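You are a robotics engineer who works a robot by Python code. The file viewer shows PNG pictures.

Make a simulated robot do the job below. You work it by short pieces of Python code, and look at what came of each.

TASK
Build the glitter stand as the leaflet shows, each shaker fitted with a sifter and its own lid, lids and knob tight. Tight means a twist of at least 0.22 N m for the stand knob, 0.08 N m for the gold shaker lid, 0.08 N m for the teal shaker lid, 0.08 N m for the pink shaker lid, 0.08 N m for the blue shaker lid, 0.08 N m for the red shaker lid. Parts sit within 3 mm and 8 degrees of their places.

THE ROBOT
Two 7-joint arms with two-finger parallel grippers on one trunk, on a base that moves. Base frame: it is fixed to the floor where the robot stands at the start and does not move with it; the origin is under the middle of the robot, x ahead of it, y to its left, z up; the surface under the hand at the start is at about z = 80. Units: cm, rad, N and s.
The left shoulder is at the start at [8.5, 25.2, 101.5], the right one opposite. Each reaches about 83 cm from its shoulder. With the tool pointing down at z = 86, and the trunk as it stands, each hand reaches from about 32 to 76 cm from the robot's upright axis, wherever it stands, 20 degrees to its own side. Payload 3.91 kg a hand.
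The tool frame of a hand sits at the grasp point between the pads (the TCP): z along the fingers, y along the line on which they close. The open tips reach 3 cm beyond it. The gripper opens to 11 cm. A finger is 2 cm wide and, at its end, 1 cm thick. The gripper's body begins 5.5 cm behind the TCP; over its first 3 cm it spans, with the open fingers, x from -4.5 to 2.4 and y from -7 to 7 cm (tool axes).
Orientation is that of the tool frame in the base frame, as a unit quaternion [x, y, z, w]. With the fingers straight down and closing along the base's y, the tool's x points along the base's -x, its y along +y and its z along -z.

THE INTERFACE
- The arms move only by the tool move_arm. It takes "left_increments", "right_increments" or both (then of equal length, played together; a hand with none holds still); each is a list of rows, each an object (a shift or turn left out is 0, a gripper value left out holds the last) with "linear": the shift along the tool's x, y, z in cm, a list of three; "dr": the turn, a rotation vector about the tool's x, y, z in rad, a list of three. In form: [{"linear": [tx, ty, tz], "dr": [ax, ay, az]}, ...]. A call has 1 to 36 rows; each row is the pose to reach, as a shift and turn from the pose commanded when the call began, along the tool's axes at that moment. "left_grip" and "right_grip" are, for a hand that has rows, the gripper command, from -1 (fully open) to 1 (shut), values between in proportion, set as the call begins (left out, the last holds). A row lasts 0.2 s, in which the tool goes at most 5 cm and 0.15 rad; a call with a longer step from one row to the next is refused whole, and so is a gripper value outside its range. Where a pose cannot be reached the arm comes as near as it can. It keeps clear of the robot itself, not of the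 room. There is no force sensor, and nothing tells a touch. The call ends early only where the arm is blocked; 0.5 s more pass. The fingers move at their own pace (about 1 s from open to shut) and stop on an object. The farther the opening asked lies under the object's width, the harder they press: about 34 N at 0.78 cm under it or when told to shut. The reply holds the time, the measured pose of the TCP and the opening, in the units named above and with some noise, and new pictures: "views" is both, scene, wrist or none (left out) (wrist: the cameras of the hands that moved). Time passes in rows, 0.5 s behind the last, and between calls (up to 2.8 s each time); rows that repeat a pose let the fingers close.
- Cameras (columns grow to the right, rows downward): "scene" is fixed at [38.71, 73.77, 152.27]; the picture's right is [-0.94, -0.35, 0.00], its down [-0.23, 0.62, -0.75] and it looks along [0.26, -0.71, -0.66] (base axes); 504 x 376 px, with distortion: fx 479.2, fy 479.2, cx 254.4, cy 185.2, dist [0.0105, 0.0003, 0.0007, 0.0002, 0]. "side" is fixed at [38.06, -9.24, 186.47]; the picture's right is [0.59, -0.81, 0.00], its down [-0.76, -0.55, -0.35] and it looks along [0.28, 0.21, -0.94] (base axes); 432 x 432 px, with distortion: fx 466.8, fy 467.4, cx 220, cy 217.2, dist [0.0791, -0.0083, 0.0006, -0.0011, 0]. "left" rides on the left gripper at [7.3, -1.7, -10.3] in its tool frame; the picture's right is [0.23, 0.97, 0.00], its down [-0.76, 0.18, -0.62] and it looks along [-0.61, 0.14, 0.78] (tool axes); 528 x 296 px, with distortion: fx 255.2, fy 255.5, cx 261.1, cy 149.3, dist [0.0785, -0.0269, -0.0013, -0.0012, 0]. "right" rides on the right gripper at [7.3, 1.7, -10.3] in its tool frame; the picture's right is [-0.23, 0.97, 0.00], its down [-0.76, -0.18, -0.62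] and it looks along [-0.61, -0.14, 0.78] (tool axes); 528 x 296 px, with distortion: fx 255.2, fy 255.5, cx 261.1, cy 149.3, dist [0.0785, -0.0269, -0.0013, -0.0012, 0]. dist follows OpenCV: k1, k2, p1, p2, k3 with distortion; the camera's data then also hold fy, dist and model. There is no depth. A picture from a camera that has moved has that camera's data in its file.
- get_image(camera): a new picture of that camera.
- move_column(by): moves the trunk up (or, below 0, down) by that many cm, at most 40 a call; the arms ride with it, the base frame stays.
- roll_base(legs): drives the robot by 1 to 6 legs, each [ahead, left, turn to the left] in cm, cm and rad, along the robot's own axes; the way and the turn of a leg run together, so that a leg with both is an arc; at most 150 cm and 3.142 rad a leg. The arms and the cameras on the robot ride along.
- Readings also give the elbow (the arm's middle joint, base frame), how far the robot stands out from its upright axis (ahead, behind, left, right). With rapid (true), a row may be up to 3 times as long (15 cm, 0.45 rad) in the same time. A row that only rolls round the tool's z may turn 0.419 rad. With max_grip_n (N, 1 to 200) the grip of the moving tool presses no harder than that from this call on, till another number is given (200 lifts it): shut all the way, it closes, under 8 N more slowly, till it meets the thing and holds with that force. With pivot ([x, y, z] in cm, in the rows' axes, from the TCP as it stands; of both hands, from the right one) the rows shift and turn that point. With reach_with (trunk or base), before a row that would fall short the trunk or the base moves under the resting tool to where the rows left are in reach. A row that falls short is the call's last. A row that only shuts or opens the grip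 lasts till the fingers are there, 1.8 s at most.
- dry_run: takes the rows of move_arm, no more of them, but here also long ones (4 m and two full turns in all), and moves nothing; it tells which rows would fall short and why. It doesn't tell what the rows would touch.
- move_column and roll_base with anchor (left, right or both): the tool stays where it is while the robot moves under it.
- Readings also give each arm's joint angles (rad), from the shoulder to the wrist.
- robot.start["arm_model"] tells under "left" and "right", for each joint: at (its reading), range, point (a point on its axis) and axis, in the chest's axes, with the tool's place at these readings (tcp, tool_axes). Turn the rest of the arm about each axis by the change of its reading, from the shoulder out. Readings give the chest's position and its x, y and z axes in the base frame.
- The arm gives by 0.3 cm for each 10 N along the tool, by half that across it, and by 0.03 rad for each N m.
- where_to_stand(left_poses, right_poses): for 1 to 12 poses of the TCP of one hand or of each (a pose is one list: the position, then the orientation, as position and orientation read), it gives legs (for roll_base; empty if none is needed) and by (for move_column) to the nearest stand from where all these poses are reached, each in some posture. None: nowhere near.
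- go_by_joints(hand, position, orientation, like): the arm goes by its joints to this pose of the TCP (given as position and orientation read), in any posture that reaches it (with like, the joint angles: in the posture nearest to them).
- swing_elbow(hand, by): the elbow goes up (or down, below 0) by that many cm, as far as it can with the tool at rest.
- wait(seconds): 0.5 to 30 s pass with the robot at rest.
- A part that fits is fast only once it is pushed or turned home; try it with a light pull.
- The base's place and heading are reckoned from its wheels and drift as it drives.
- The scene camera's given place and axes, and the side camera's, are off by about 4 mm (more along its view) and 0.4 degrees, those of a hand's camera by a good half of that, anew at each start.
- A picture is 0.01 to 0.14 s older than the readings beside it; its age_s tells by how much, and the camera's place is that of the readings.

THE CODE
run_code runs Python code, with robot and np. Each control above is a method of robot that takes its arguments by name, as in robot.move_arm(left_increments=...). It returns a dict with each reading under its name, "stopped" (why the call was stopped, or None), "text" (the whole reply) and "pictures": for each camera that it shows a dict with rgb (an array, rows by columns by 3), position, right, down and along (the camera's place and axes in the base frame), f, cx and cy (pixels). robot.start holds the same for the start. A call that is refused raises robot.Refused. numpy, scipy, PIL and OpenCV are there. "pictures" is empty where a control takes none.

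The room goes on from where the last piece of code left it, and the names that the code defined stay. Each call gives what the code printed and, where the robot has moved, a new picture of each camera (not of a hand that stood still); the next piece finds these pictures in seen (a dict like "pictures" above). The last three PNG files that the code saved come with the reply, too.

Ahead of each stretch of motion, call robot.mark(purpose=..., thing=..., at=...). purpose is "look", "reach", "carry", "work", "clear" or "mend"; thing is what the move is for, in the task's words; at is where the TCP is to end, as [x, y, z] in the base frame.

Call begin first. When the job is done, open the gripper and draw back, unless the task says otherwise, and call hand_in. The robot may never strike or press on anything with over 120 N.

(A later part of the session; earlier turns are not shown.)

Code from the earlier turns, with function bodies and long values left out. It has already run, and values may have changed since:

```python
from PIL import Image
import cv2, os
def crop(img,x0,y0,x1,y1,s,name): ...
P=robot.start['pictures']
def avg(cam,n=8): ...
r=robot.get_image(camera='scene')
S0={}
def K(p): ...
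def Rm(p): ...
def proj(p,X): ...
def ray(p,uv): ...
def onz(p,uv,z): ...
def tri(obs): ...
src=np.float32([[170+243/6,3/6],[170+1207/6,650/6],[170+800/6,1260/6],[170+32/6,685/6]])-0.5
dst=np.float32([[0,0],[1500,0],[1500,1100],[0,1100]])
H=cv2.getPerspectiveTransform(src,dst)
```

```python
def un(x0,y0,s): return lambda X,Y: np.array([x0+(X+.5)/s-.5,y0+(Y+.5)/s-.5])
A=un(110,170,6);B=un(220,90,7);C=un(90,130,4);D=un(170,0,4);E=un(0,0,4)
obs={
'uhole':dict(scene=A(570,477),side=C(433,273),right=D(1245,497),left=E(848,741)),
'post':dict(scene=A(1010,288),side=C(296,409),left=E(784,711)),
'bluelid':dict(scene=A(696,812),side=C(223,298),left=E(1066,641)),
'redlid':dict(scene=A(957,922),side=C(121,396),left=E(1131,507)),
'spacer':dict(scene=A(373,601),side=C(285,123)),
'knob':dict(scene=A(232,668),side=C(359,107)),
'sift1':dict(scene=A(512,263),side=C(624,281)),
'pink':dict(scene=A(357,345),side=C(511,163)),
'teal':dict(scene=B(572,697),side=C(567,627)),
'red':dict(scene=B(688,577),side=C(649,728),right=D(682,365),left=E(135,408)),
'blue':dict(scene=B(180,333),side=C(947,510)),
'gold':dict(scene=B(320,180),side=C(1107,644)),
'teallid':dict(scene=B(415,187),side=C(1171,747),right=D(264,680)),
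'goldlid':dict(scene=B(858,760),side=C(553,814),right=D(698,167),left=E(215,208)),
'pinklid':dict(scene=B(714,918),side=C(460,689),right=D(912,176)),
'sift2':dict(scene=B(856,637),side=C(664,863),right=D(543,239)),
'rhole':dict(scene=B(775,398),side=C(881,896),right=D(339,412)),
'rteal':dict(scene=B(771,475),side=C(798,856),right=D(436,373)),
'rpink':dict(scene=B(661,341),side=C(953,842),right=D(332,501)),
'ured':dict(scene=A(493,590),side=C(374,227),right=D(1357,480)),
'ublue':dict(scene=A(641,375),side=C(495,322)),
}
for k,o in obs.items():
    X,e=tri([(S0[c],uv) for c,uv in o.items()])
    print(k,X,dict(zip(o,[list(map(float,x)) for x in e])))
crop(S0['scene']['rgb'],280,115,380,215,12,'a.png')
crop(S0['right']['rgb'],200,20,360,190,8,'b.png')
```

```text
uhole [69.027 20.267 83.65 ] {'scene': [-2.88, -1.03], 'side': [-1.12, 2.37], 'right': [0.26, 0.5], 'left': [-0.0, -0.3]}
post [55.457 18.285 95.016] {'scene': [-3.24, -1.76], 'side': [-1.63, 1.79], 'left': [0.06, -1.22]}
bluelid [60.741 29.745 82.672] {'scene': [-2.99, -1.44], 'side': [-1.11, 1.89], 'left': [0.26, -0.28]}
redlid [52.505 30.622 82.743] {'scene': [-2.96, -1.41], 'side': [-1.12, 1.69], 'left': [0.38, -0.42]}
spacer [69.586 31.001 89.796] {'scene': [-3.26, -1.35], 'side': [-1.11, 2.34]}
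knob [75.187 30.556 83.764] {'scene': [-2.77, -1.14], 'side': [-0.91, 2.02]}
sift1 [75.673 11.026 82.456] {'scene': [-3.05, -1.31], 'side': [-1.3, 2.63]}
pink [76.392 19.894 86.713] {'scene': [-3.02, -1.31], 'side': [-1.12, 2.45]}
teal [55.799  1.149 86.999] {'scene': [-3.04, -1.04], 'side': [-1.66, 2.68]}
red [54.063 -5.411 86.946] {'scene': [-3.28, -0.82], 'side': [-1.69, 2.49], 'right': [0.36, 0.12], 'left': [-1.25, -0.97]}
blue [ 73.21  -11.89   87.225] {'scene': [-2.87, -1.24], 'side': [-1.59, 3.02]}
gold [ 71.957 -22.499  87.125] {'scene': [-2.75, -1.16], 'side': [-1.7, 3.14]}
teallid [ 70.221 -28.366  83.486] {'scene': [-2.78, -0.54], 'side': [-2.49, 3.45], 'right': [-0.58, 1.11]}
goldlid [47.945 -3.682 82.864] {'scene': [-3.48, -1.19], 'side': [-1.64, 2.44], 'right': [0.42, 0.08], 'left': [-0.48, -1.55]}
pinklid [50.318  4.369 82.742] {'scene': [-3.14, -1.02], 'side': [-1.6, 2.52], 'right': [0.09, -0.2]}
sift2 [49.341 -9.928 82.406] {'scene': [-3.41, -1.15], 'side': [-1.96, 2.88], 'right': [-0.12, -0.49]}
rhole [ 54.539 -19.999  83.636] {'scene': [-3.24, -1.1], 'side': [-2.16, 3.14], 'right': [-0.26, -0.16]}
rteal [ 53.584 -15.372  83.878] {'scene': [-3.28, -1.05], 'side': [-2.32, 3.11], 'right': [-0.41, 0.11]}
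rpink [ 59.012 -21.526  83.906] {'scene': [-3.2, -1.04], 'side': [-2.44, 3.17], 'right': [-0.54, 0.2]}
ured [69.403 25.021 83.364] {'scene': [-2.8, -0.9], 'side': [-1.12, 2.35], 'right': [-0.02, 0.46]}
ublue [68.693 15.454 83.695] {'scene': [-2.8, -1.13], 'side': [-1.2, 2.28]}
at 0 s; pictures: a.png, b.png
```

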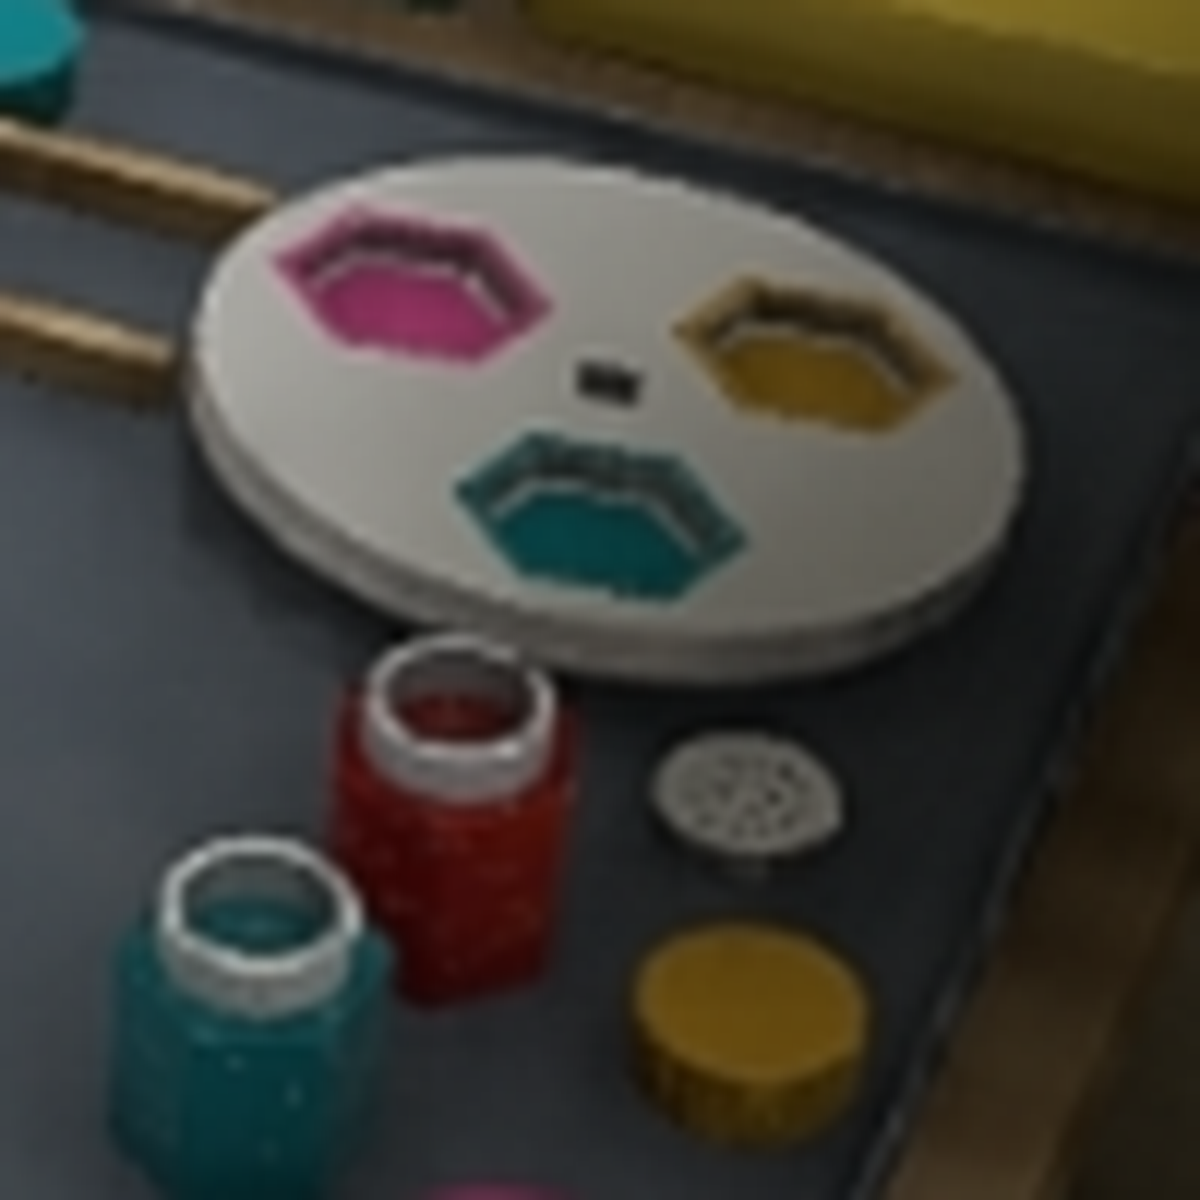

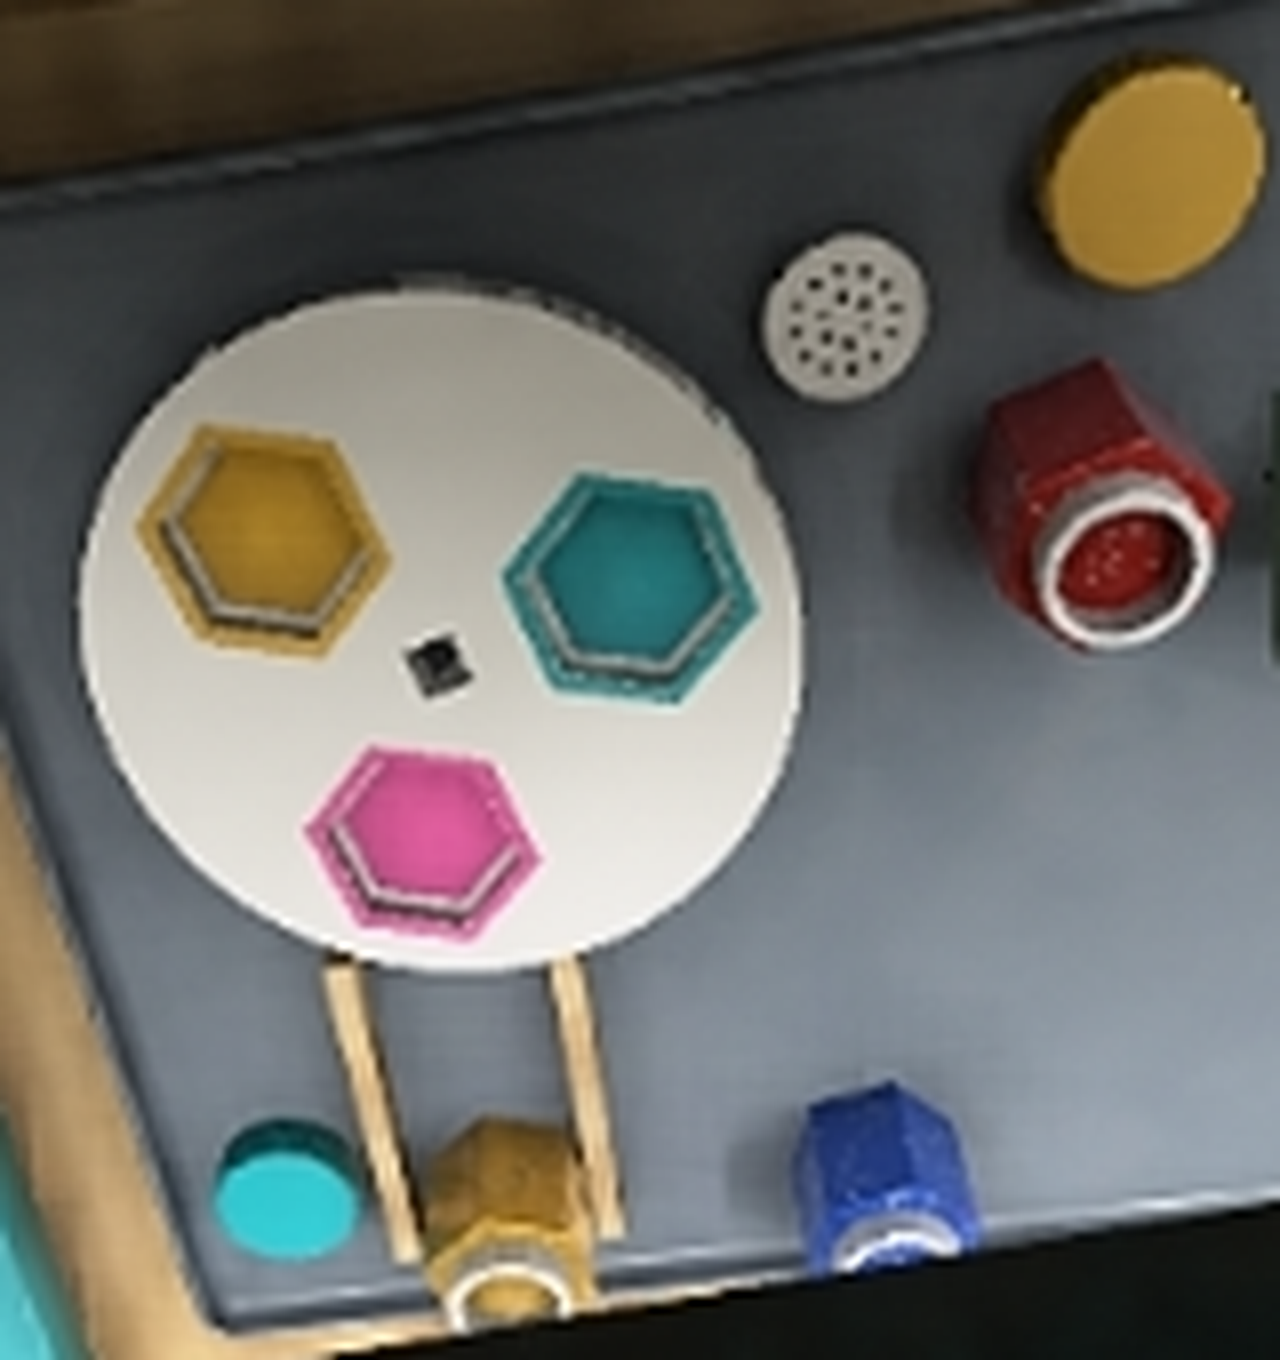

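```python
from scipy.optimize import least_squares
from scipy.spatial.transform import Rotation as Rot
def adj(p,d):
    q=dict(p); R=Rot.from_rotvec(d[3:6]).as_matrix()@Rm(p)   # cam-frame rotation
    q['position']=p['position']+Rm(p).T@d[:3]
    u,s,vt=np.linalg.svd(R); R=u@vt
    q['right'],q['down'],q['along']=R
    return q
cams=['scene','side','left','right']
names=list(obs)
X0=np.array([tri([(S0[c],uv) for c,uv in obs[k].items()])[0] for k in names])
def res(v):
    d=v[:24].reshape(4,6); X=v[24:].reshape(-1,3); r=[]
    cs={c:adj(S0[c],d[i]) for i,c in enumerate(cams)}
    for j,k in enumerate(names):
        for c,uv in obs[k].items(): r+=list((proj(cs[c],X[j])[0]-uv)/0.3)
    for i,c in enumerate(cams):
        s=1 if i<2 else .55
        r+=list(d[i,:3]/(np.array([.3,.3,.6])*s))+list(d[i,3:]/(0.005*s))
    for grp in (['bluelid','redlid','teallid','goldlid','pinklid'],['pink','teal','red','blue','gold'],['sift1','sift2']):
        z=np.array([X[names.index(k),2] for k in grp]); r+=list((z-z.mean())/0.02)
    return np.array(r)
sol=least_squares(res,np.r_[np.zeros(24),X0.ravel()],loss='soft_l1')
d=sol.x[:24].reshape(4,6); print(d); print(np.sqrt(np.mean(sol.fun**2)))
CA={c:adj(S0[c],d[i]) for i,c in enumerate(cams)}
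PT=dict(zip(names,sol.x[24:].reshape(-1,3)))
for k in names: print(k,PT[k])
from PIL import ImageDraw
def ortho(p,z,x0,x1,y0,y1,s=20,grid=1,name=None,img=None):
    # up = +x, left = +y
    xs=x1-(np.arange(int((x1-x0)*s))+.5)/s; ys=y1-(np.arange(int((y1-y0)*s))+.5)/s
    XX,YY=np.meshgrid(xs,ys,indexing='ij')
    uv=proj(p,np.c_[XX.ravel(),YY.ravel(),np.full(XX.size,z)]).astype(np.float32).reshape(XX.shape+(2,))
    o=cv2.remap(p['rgb'] if img is None else img,uv[...,0],uv[...,1],cv2.INTER_CUBIC)
    if name:
        im=Image.fromarray(o); dr=ImageDraw.Draw(im)
        if grid:
            for x in np.arange(np.ceil(x0/grid)*grid,x1,grid):
                dr.text((2,(x1-x)*s-5),f'{x:g}',fill=(255,255,0))
                for y in np.arange(np.ceil(y0/grid)*grid,y1,grid):
                    dr.point([((y1-y)*s+a,(x1-x)*s+b) for a,b in((0,0),(-1,0),(0,-1),(-1,-1))],fill=(0,255,0))
            for y in np.arange(np.ceil(y0/grid)*grid,y1,grid): dr.text(((y1-y)*s-6,2),f'{y:g}',fill=(255,255,0))
        im.save(name)
    return o
ortho(CA['side'],82.5,40,84,-36,38,20,2,'a.png');
```

```text
[[ 0.015 -0.51   0.043  0.006  0.011  0.003]
 [-0.053 -0.004 -0.007  0.003  0.001 -0.002]
 [ 0.081 -0.129  0.182  0.001 -0.002 -0.001]
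 [-0.004  0.084  0.052  0.001  0.001 -0.001]]
0.5492480790281337
uhole [69.476 20.455 83.201]
post [55.792 18.407 94.661]
bluelid [61.042 29.95  82.317]
redlid [52.781 30.792 82.326]
spacer [69.947 31.21  89.44 ]
knob [75.641 30.816 83.307]
sift1 [76.24  11.197 81.801]
pink [76.833 20.146 86.356]
teal [56.275  1.201 86.365]
red [54.493 -5.418 86.361]
blue [ 73.926 -11.897  86.363]
gold [ 72.672 -22.551  86.357]
teallid [ 71.133 -28.691  82.326]
goldlid [48.302 -3.679 82.322]
pinklid [50.702  4.465 82.321]
sift2 [49.799 -9.941 81.799]
rhole [ 55.121 -20.148  82.835]
rteal [ 54.116 -15.44   83.153]
rpink [ 59.661 -21.694  83.065]
ured [69.838 25.24  82.991]
ublue [69.166 15.634 83.194]
at 0 s; pictures: a.png
```

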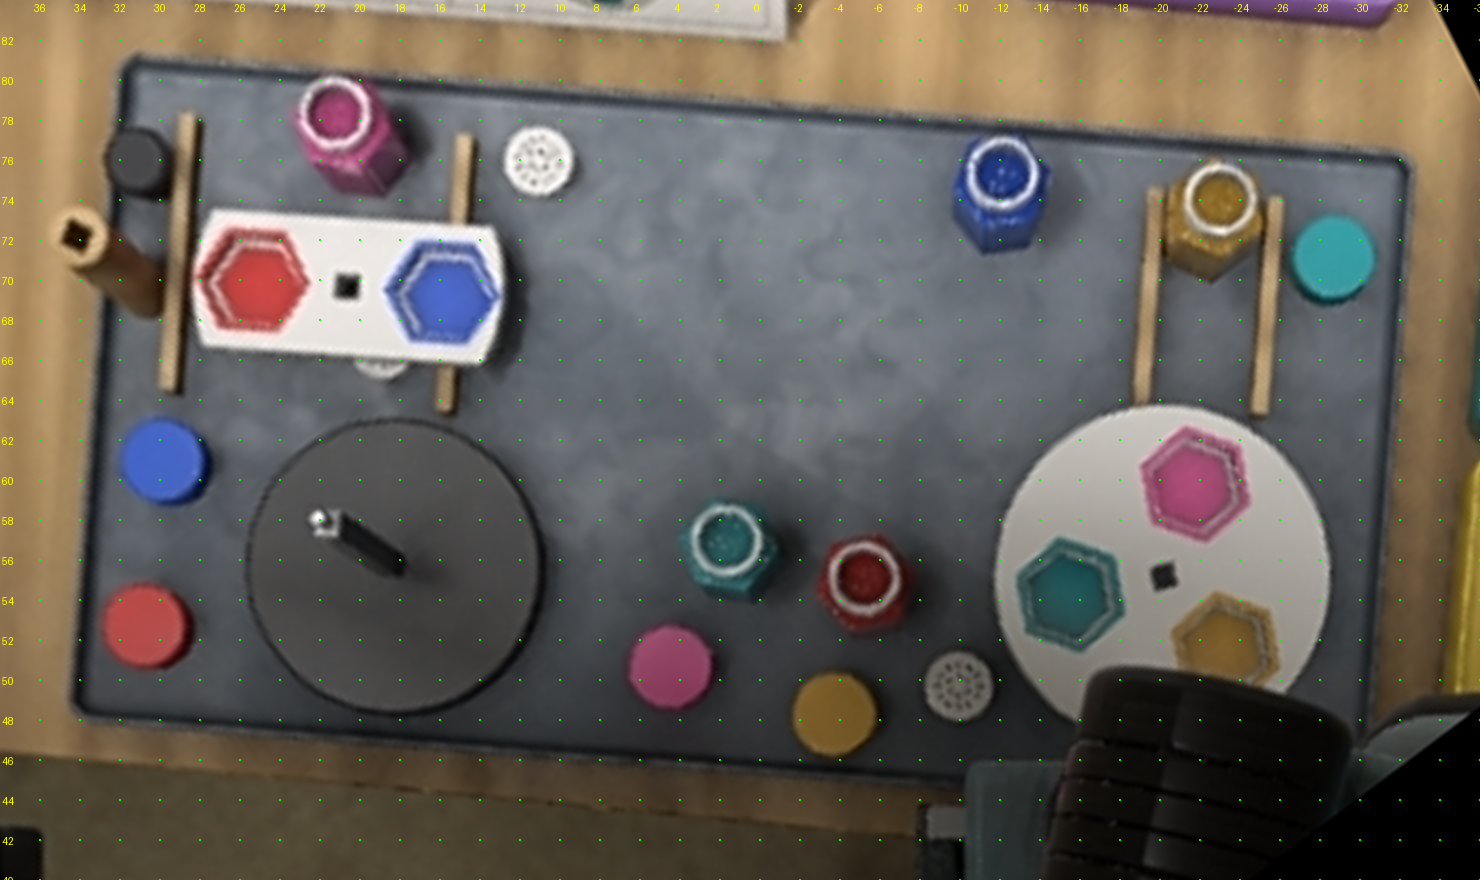

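```python
def gam(im,g=0.6): return (255*(im/255.)**g).astype(np.uint8)
crop(gam(S0['scene']['rgb']),360,0,504,270,5,'a.png')
crop(gam(S0['right']['rgb']),0,0,528,296,3,'b.png')
crop(gam(S0['left']['rgb']),0,0,528,296,3,'c.png')
```

```text
at 0 s; pictures: a.png, b.png, c.png
```

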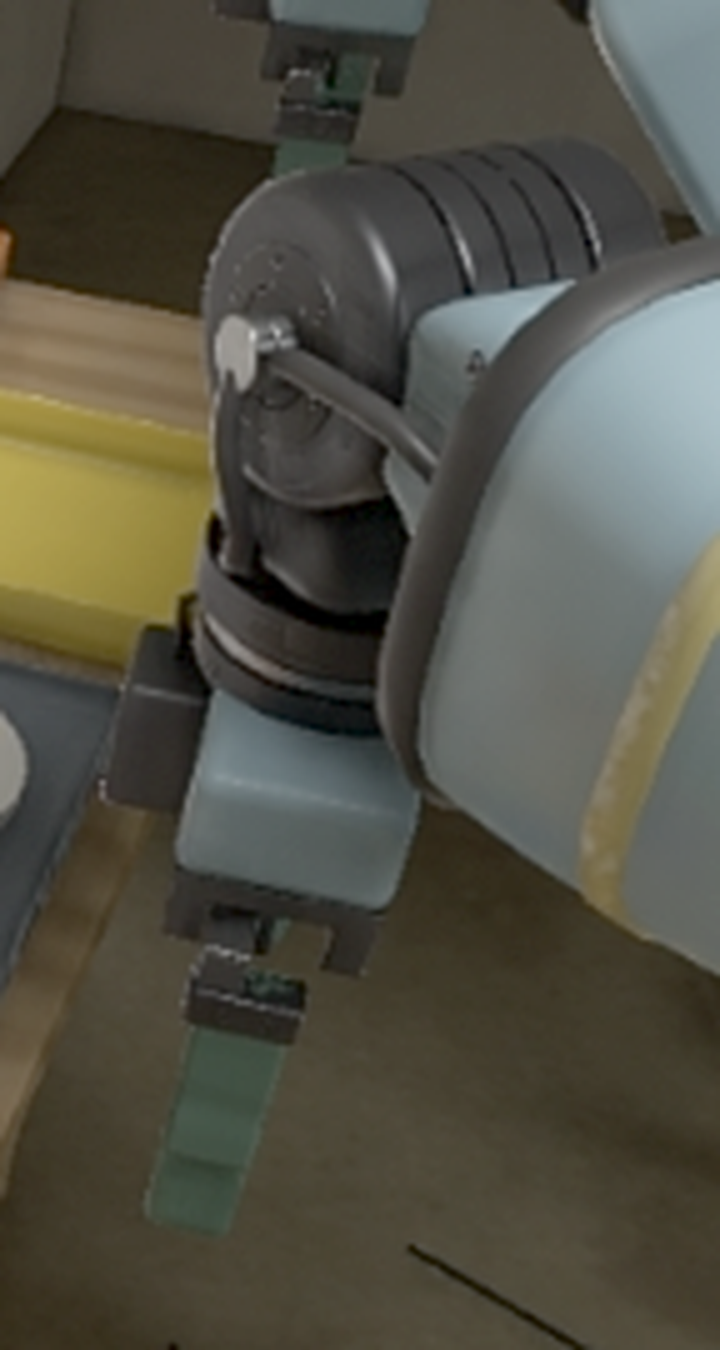

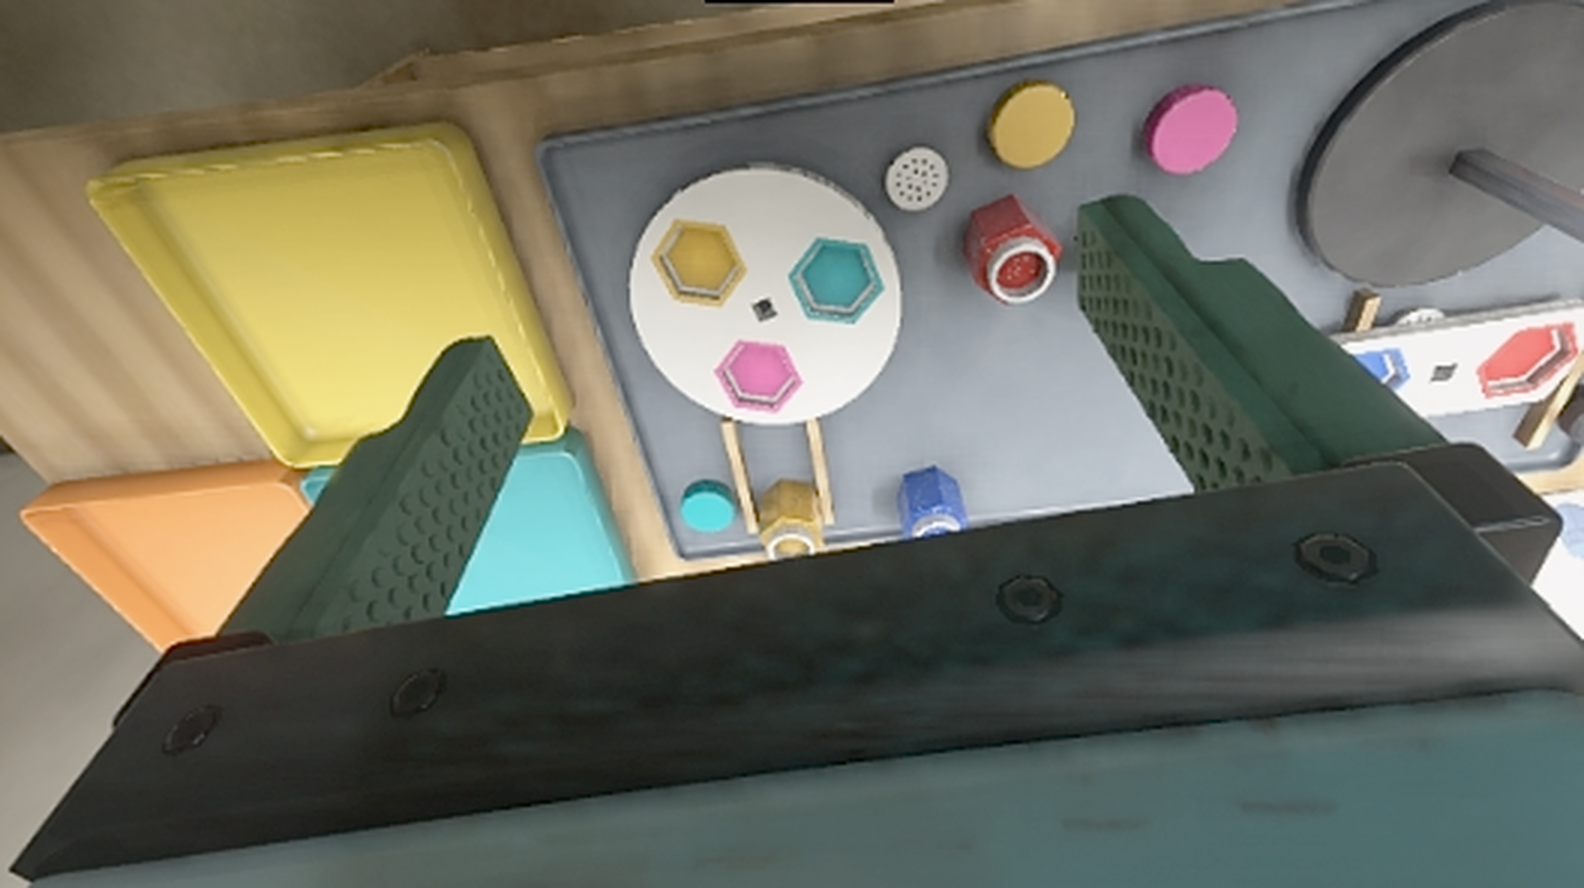

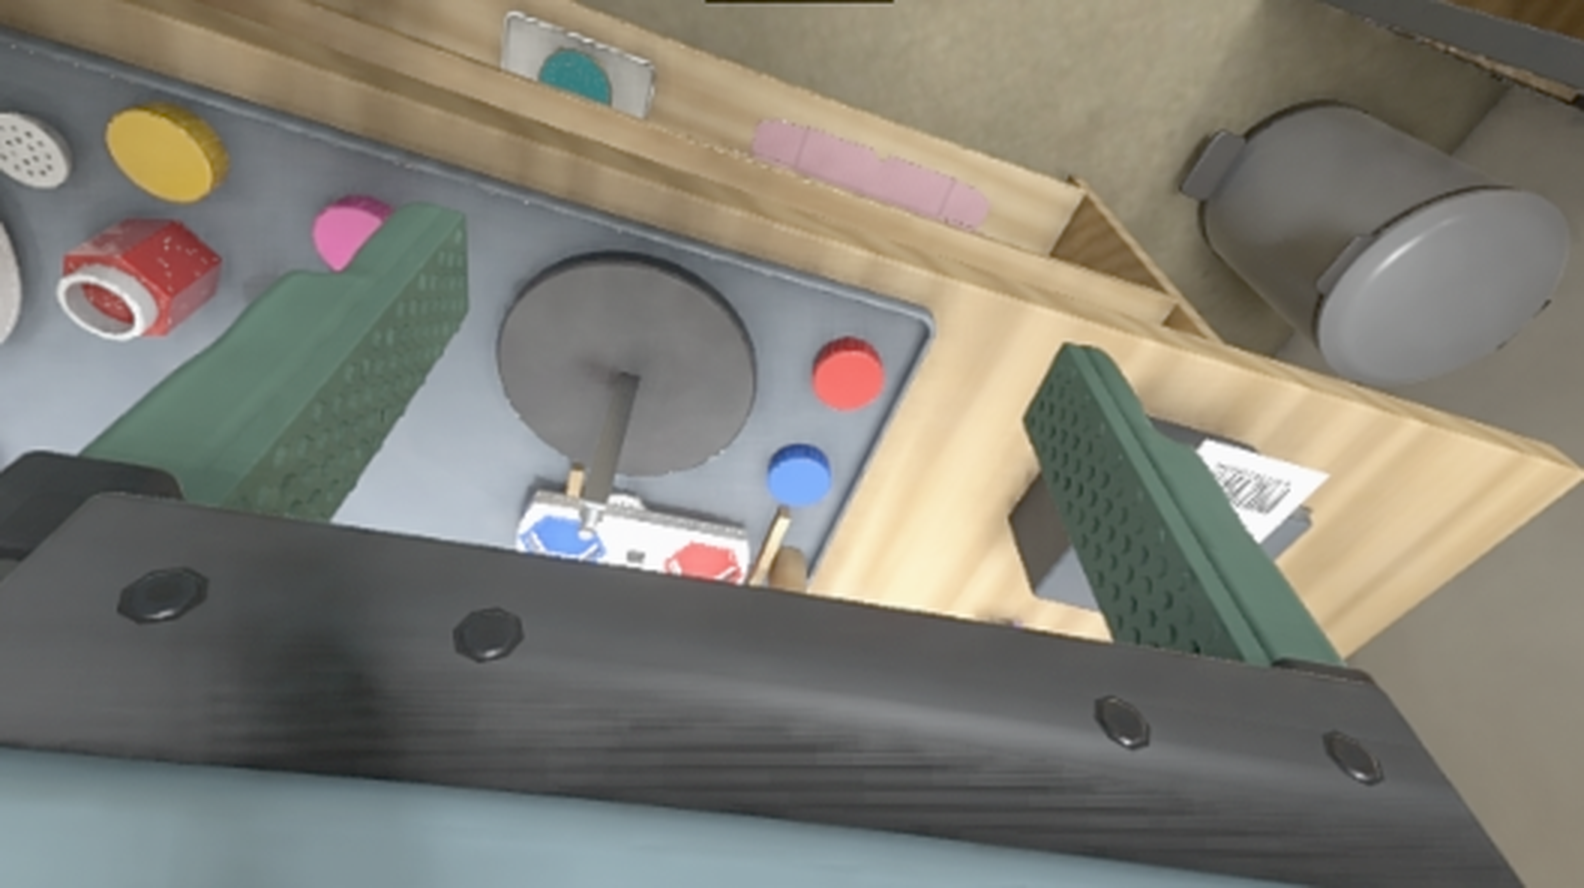

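```python
def pose(r,h): return np.array(r[h+'_position'],float),Rot.from_quat(r[h+'_orientation']).as_matrix()
def draw(p,segs,box,s,name,g=1.0,pts=None):
    x0,y0,x1,y1=box
    im=Image.fromarray(gam(p['rgb'],g)[y0:y1,x0:x1]).resize(((x1-x0)*s,(y1-y0)*s),Image.BICUBIC); dr=ImageDraw.Draw(im)
    for sg in segs:
        col=(0,255,0)
        if isinstance(sg,tuple): sg,col=sg
        uv=(proj(p,sg)-[x0,y0]+.5)*s-.5
        dr.line([tuple(a) for a in uv],fill=col,width=1)
    if pts is not None:
        for a in (np.array(pts)-[x0,y0]+.5)*s-.5: dr.ellipse([a[0]-1,a[1]-1,a[0]+1,a[1]+1],fill=(255,0,0))
    im.save(name)
def boxseg(x0,x1,y0,y1,z0,z1):
    o=[]
    for z in(z0,z1): o.append(np.array([[x0,y0,z],[x1,y0,z],[x1,y1,z],[x0,y1,z],[x0,y0,z]],float))
    for x in(x0,x1):
        for y in(y0,y1): o.append(np.array([[x,y,z0],[x,y,z1]],float))
    return o
pl,Rl=pose(robot.start,'left'); pr,Rr=pose(robot.start,'right')
sg=boxseg(-1,1,5.5,6.5,-5.5,3)+boxseg(-1,1,-6.5,-5.5,-5.5,3)
sg2=boxseg(-2.4,2.4,-5.5,5.5,-12,-5.5)+boxseg(-4.5,-2.4,-2.5,2.5,-12,-8)
draw(CA['scene'],[s@Rl.T+pl for s in sg]+[(s@Rl.T+pl,(255,0,0)) for s in sg2],(360,80,480,260),7,'a.png',.6)
draw(S0['right'],[s@Rr.T+pr for s in sg]+[(s@Rr.T+pr,(255,0,0)) for s in sg2[:1]+sg2[1:2]],(0,0,528,296),3,'b.png',.6)
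draw(CA['side'],[s@Rr.T+pr for s in sg]+[(s@Rr.T+pr,(255,0,0)) for s in sg2]+[np.array([[7.3,1.7,-10.3],[2.4,1.7,-10.3]])@Rr.T+pr],(200,330,360,432),8,'c.png',.6)
```

```text
at 0 s; pictures: a.png, b.png, c.png
```

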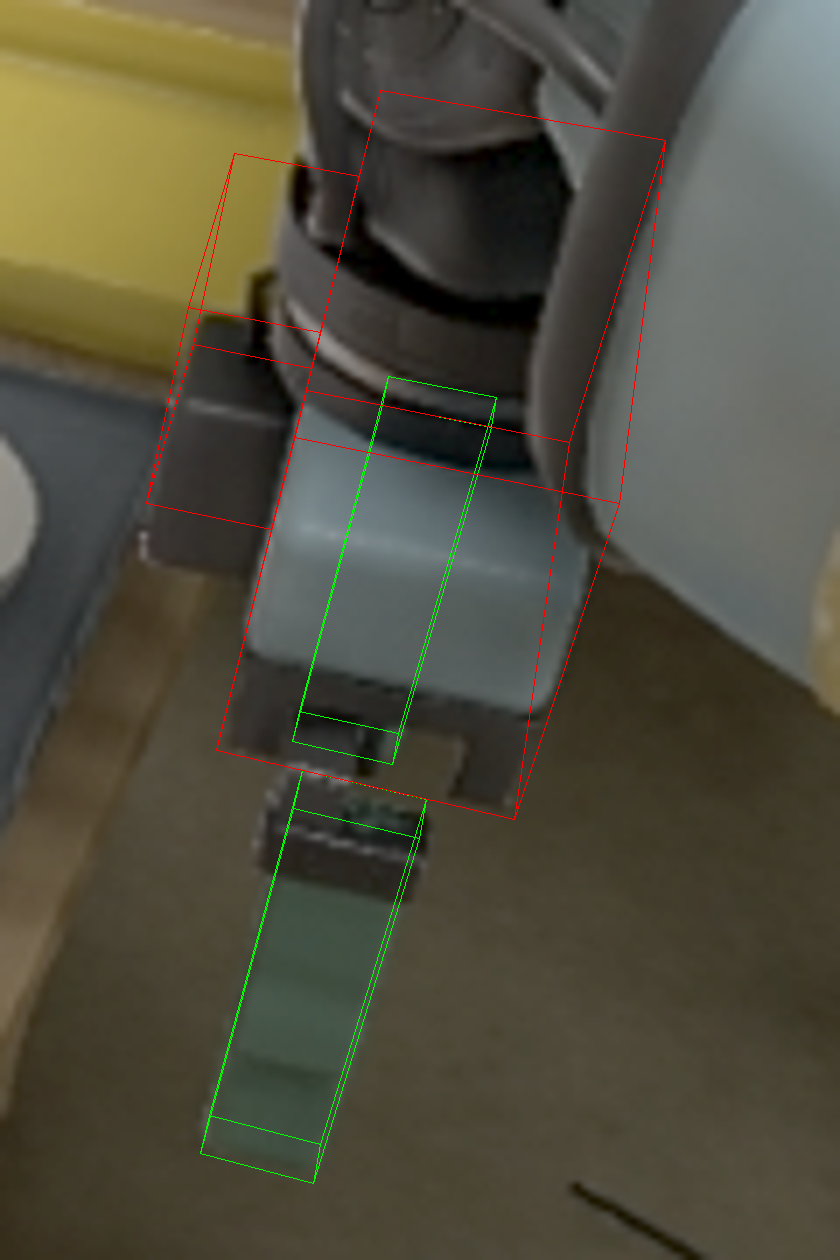

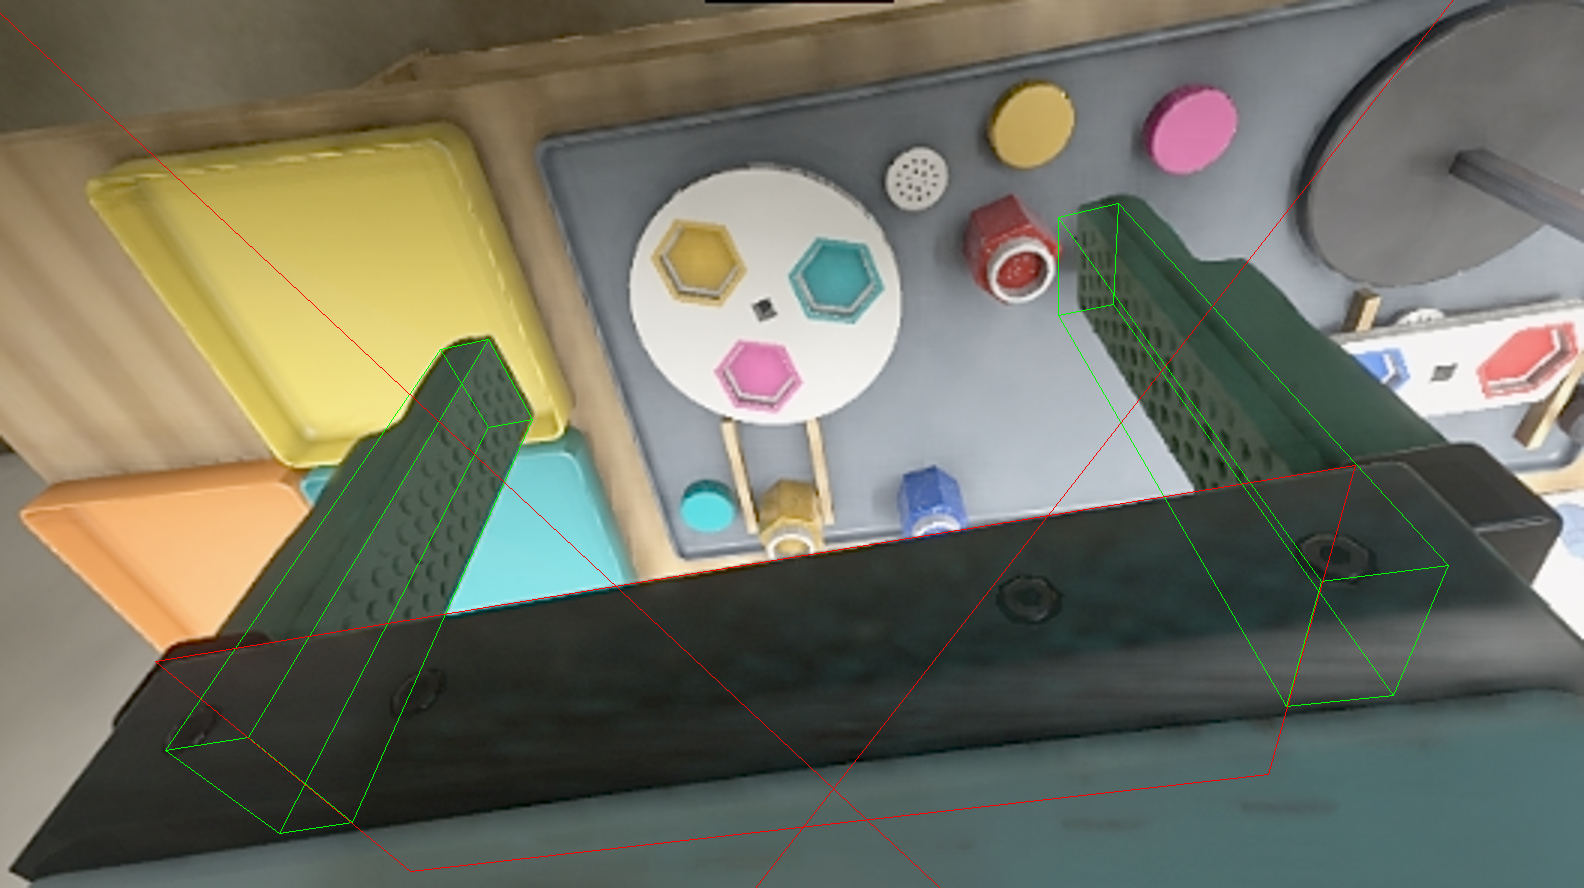

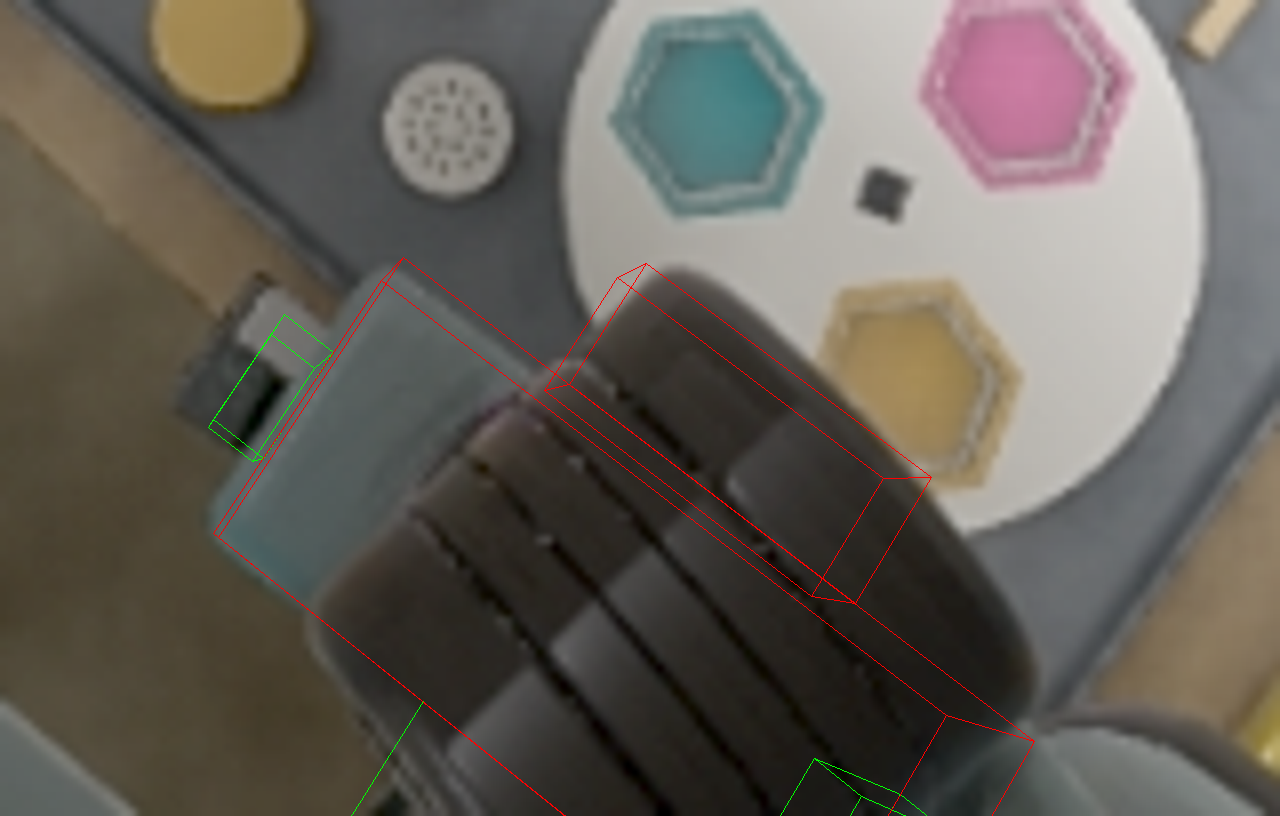

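```python
def Rdown(yaw=0,tilt=0):
    # yaw in deg: 0 => tool x toward the robot. tilt>0 => fingers lean toward tool -x (body goes to +x side)
    R0=np.array([[-1,0,0],[0,1,0],[0,0,-1.]])
    return Rot.from_euler('z',yaw,degrees=True).as_matrix()@R0@Rot.from_euler('y',-tilt,degrees=True).as_matrix()
def P7(p,R): return [float(a) for a in p]+[float(a) for a in Rot.from_matrix(R).as_quat()]
print(Rdown(0,20))
L=[P7([76.8,20.1,85],Rdown()),P7([75.6,30.8,84],Rdown()),P7([76.2,11.2,83.6],Rdown()),P7([52.8,30.8,84],Rdown()),P7([55.5,18.4,104],Rdown()),P7([50.7,18.4,90],Rdown())]
Rr_=[P7([73.9,-11.9,85],Rdown()),P7([71.1,-28.7,84],Rdown()),P7([48.3,-3.7,84],Rdown()),P7([55.5,18.4,104],Rdown(45)),P7([59,21,100],Rdown(45)),P7([59,21,88],Rdown(45))]
print(robot.where_to_stand(left_poses=L,right_poses=Rr_))
print(robot.where_to_stand(left_poses=L))
print(robot.where_to_stand(right_poses=Rr_))
print({k:v for k,v in robot.start.items() if k not in('pictures','arm_model','text')})
r=robot.get_image(camera='left'); print({k:v for k,v in r.items() if k!='pictures'})
AM=robot.start['arm_model']
for h in AM:
    pts=np.array(AM[h]['point']); print(h,np.linalg.norm(np.diff(pts,axis=0),axis=1),np.linalg.norm(pts[3]-pts[1]),np.linalg.norm(pts[5]-pts[3]))
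print([a for a in dir(robot) if not a.startswith('_')])
```

```text
[[-0.94   0.     0.342]
 [ 0.     1.     0.   ]
 [-0.342  0.    -0.94 ]]
{'stopped': None, 'text': 'legs: [[15.0, 15.0, 0.0]]\nby: 0.0', 'legs': [[15.0, 15.0, 0.0]], 'by': 0.0, 'pictures': {}}
{'stopped': None, 'text': 'legs: [[15.0, 0.0, 0.0], [0.0, 0.0, -0.262]]\nby: -10.0', 'legs': [[15.0, 0.0, 0.0], [0.0, 0.0, -0.262]], 'by': -10.0, 'pictures': {}}
{'stopped': None, 'text': 'legs: [[15.0, 15.0, 0.0]]\nby: 0.0', 'legs': [[15.0, 15.0, 0.0]], 'by': 0.0, 'pictures': {}}
{'stopped': None, 'time_s': 0.0, 'left_position': [36.64, 23.02, 109.73], 'left_orientation': [-0.001, 1.0, -0.001, 0.001], 'left_grip_width': 11.01, 'left_joint angles': [0.379, 2.398, 0.845, 2.018, 2.487, -1.569, 0.911], 'left_elbow': [16.55, 46.01, 126.53], 'right_position': [40.35, -15.65, 115.05], 'right_orientation': [0.0, 1.0, 0.0, 0.0], 'right_grip_width': 11.0, 'right_joint angles': [2.813, 0.592, -1.349, 1.712, -0.908, 2.011, -1.806], 'right_elbow': [31.52, -41.28, 119.51], 'trunk travel left (down, up)': [-27.5, 23.9], 'robot x, y, heading': [0.09, -0.14, 0.001], 'stands out': [44.8, 31.9, 53.9, 48.5], 'chest position': [6.9, -0.08, 102.67], 'chest axes': [[0.82, 0.0, -0.5723], [0.0, 1.0, 0.0], [0.5723, 0.0, 0.82]]}
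{'stopped': None, 'text': 'taken', 'taken': ''}
left [ 7.     9.98  23.494 10.277 20.894  5.507] 33.416590191101186 30.86934725581349
right [ 7.     9.983 23.488 10.275 20.886  5.501] 33.41404644756454 30.861347993890355
['Refused', 'start']
at 0 s; pictures: scene, side
```

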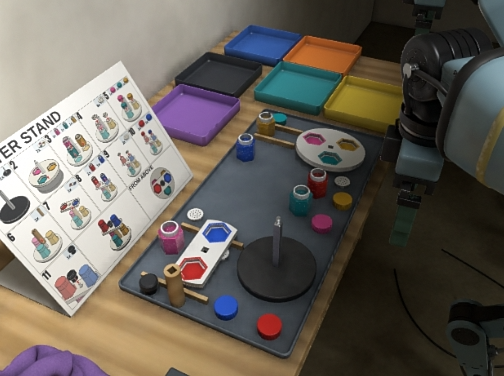

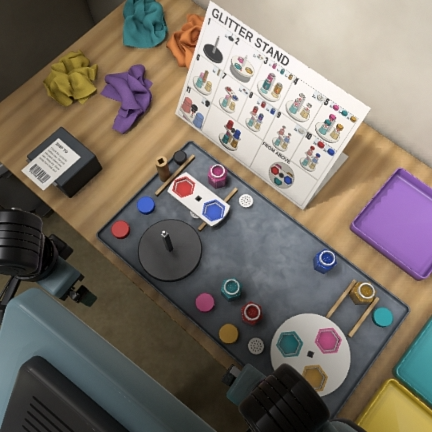

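```python
crop(gam(S0['scene']['rgb'],.5),300,200,504,376,6,'a.png')
crop(gam(S0['side']['rgb'],.5),0,190,270,432,5,'b.png')
for z in (0,10,20,30): print(z,onz(CA['scene'],[[448,320],[455,365],[394,270],[420,345],[300,372],[350,255]],z))
print('table edge',onz(CA['side'],[C(20,470),C(500,930)],80))
def fk(h,q,chest=None):
    m=AM[h]; R=np.eye(3); t=np.zeros(3); pts=[];axs=[]
    for i in range(7):
        a=np.array(m['axis'][i]); p=np.array(m['point'][i])
        pts.append(R@p+t); axs.append(R@a)
        Ri=Rot.from_rotvec(a/np.linalg.norm(a)*(q[i]-m['at'][i])).as_matrix()
        t=t+R@(p-Ri@p); R=R@Ri
    P=R@np.array(m['tcp'])+t; Rt=R@np.array(m['tool_axes']).T
    cp,cR=chest
    return cR@P+cp,cR@Rt,np.array(pts)@cR.T+cp,np.array(axs)@cR.T
def chest_of(r): return np.array(r['chest position']),np.array(r['chest axes']).T
ch0=chest_of(robot.start)
for h in AM: print(fk(h,robot.start[h+'_joint angles'],ch0)[:3])
def ik(h,p,R,q0,chest,w=0.0,it=60):
    q=np.array(q0,float); rg=np.array(AM[h]['range']); mid=rg.mean(1); half=(rg[:,1]-rg[:,0])/2
    for k in range(it):
        P,Rt,pts,axs=fk(h,q,chest)
        e=np.r_[(p-P)/30,Rot.from_matrix(R@Rt.T).as_rotvec()]
        J=np.r_[np.cross(axs,P-pts).T/30,axs.T]
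        Jp=J.T@np.linalg.inv(J@J.T+1e-4*np.eye(6))
        u=(q-mid)/half
        dq=Jp@e+(np.eye(7)-Jp@J)@(-w*u**5 if k<it-10 else np.zeros(7))
        n=np.abs(dq).max(); dq*=min(1,0.3/max(n,1e-9))
        q=np.clip(q+dq,rg[:,0]+.02,rg[:,1]-.02)
        if w==0 and np.abs(e).max()<1e-4: break
    P,Rt,pts,_=fk(h,q,chest)
    return q,np.linalg.norm(P-p),np.linalg.norm(Rot.from_matrix(R@Rt.T).as_rotvec()),pts[3]
```

```text
0 [[  8.844 -43.474   0.   ]
 [  5.442 -26.274   0.   ]
 [ 30.556 -59.694   0.   ]
 [ 17.209 -29.661   0.   ]
 [ 53.395  -5.434   0.   ]
 [ 48.649 -61.192   0.   ]]
10 [[ 10.808 -35.815  10.   ]
 [  7.629 -19.742  10.   ]
 [ 31.098 -50.973  10.   ]
 [ 18.625 -22.907  10.   ]
 [ 52.44   -0.268  10.   ]
 [ 48.005 -52.372  10.   ]]
20 [[ 12.773 -28.156  20.   ]
 [  9.816 -13.21   20.   ]
 [ 31.639 -42.251  20.   ]
 [ 20.041 -16.154  20.   ]
 [ 51.485   4.899  20.   ]
 [ 47.362 -43.553  20.   ]]
30 [[ 14.737 -20.497  30.   ]
 [ 12.003  -6.678  30.   ]
 [ 32.181 -33.53   30.   ]
 [ 21.457  -9.4    30.   ]
 [ 50.53   10.065  30.   ]
 [ 46.718 -34.733  30.   ]]
table edge [[46.082 33.49  80.   ]
 [41.902 -4.747 80.   ]]
(array([ 36.735,  22.883, 109.718]), array([[-1.   , -0.002,  0.   ],
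       [-0.002,  1.   ,  0.001],
       [-0.   ,  0.001, -1.   ]]), array([[  8.54 ,  18.12 , 101.525],
       [  8.54 ,  25.12 , 101.525],
       [ 10.216,  31.879, 108.674],
       [ 16.415,  45.999, 126.399],
       [ 23.9  ,  39.363, 128.759],
       [ 36.728,  22.871, 128.717],
       [ 36.734,  22.874, 123.211]]))
(array([ 40.331, -15.723, 115.095]), array([[-1.   ,  0.   , -0.001],
       [ 0.   ,  1.   , -0.001],
       [ 0.001, -0.001, -1.   ]]), array([[  8.54 , -18.28 , 101.525],
       [  8.54 , -25.28 , 101.525],
       [ 15.221, -30.849, 106.427],
       [ 31.733, -41.42 , 119.359],
       [ 35.929, -34.085, 125.203],
       [ 40.355, -15.71 , 134.092],
       [ 40.35 , -15.714, 128.591]]))
at 0 s; pictures: a.png, b.png
```

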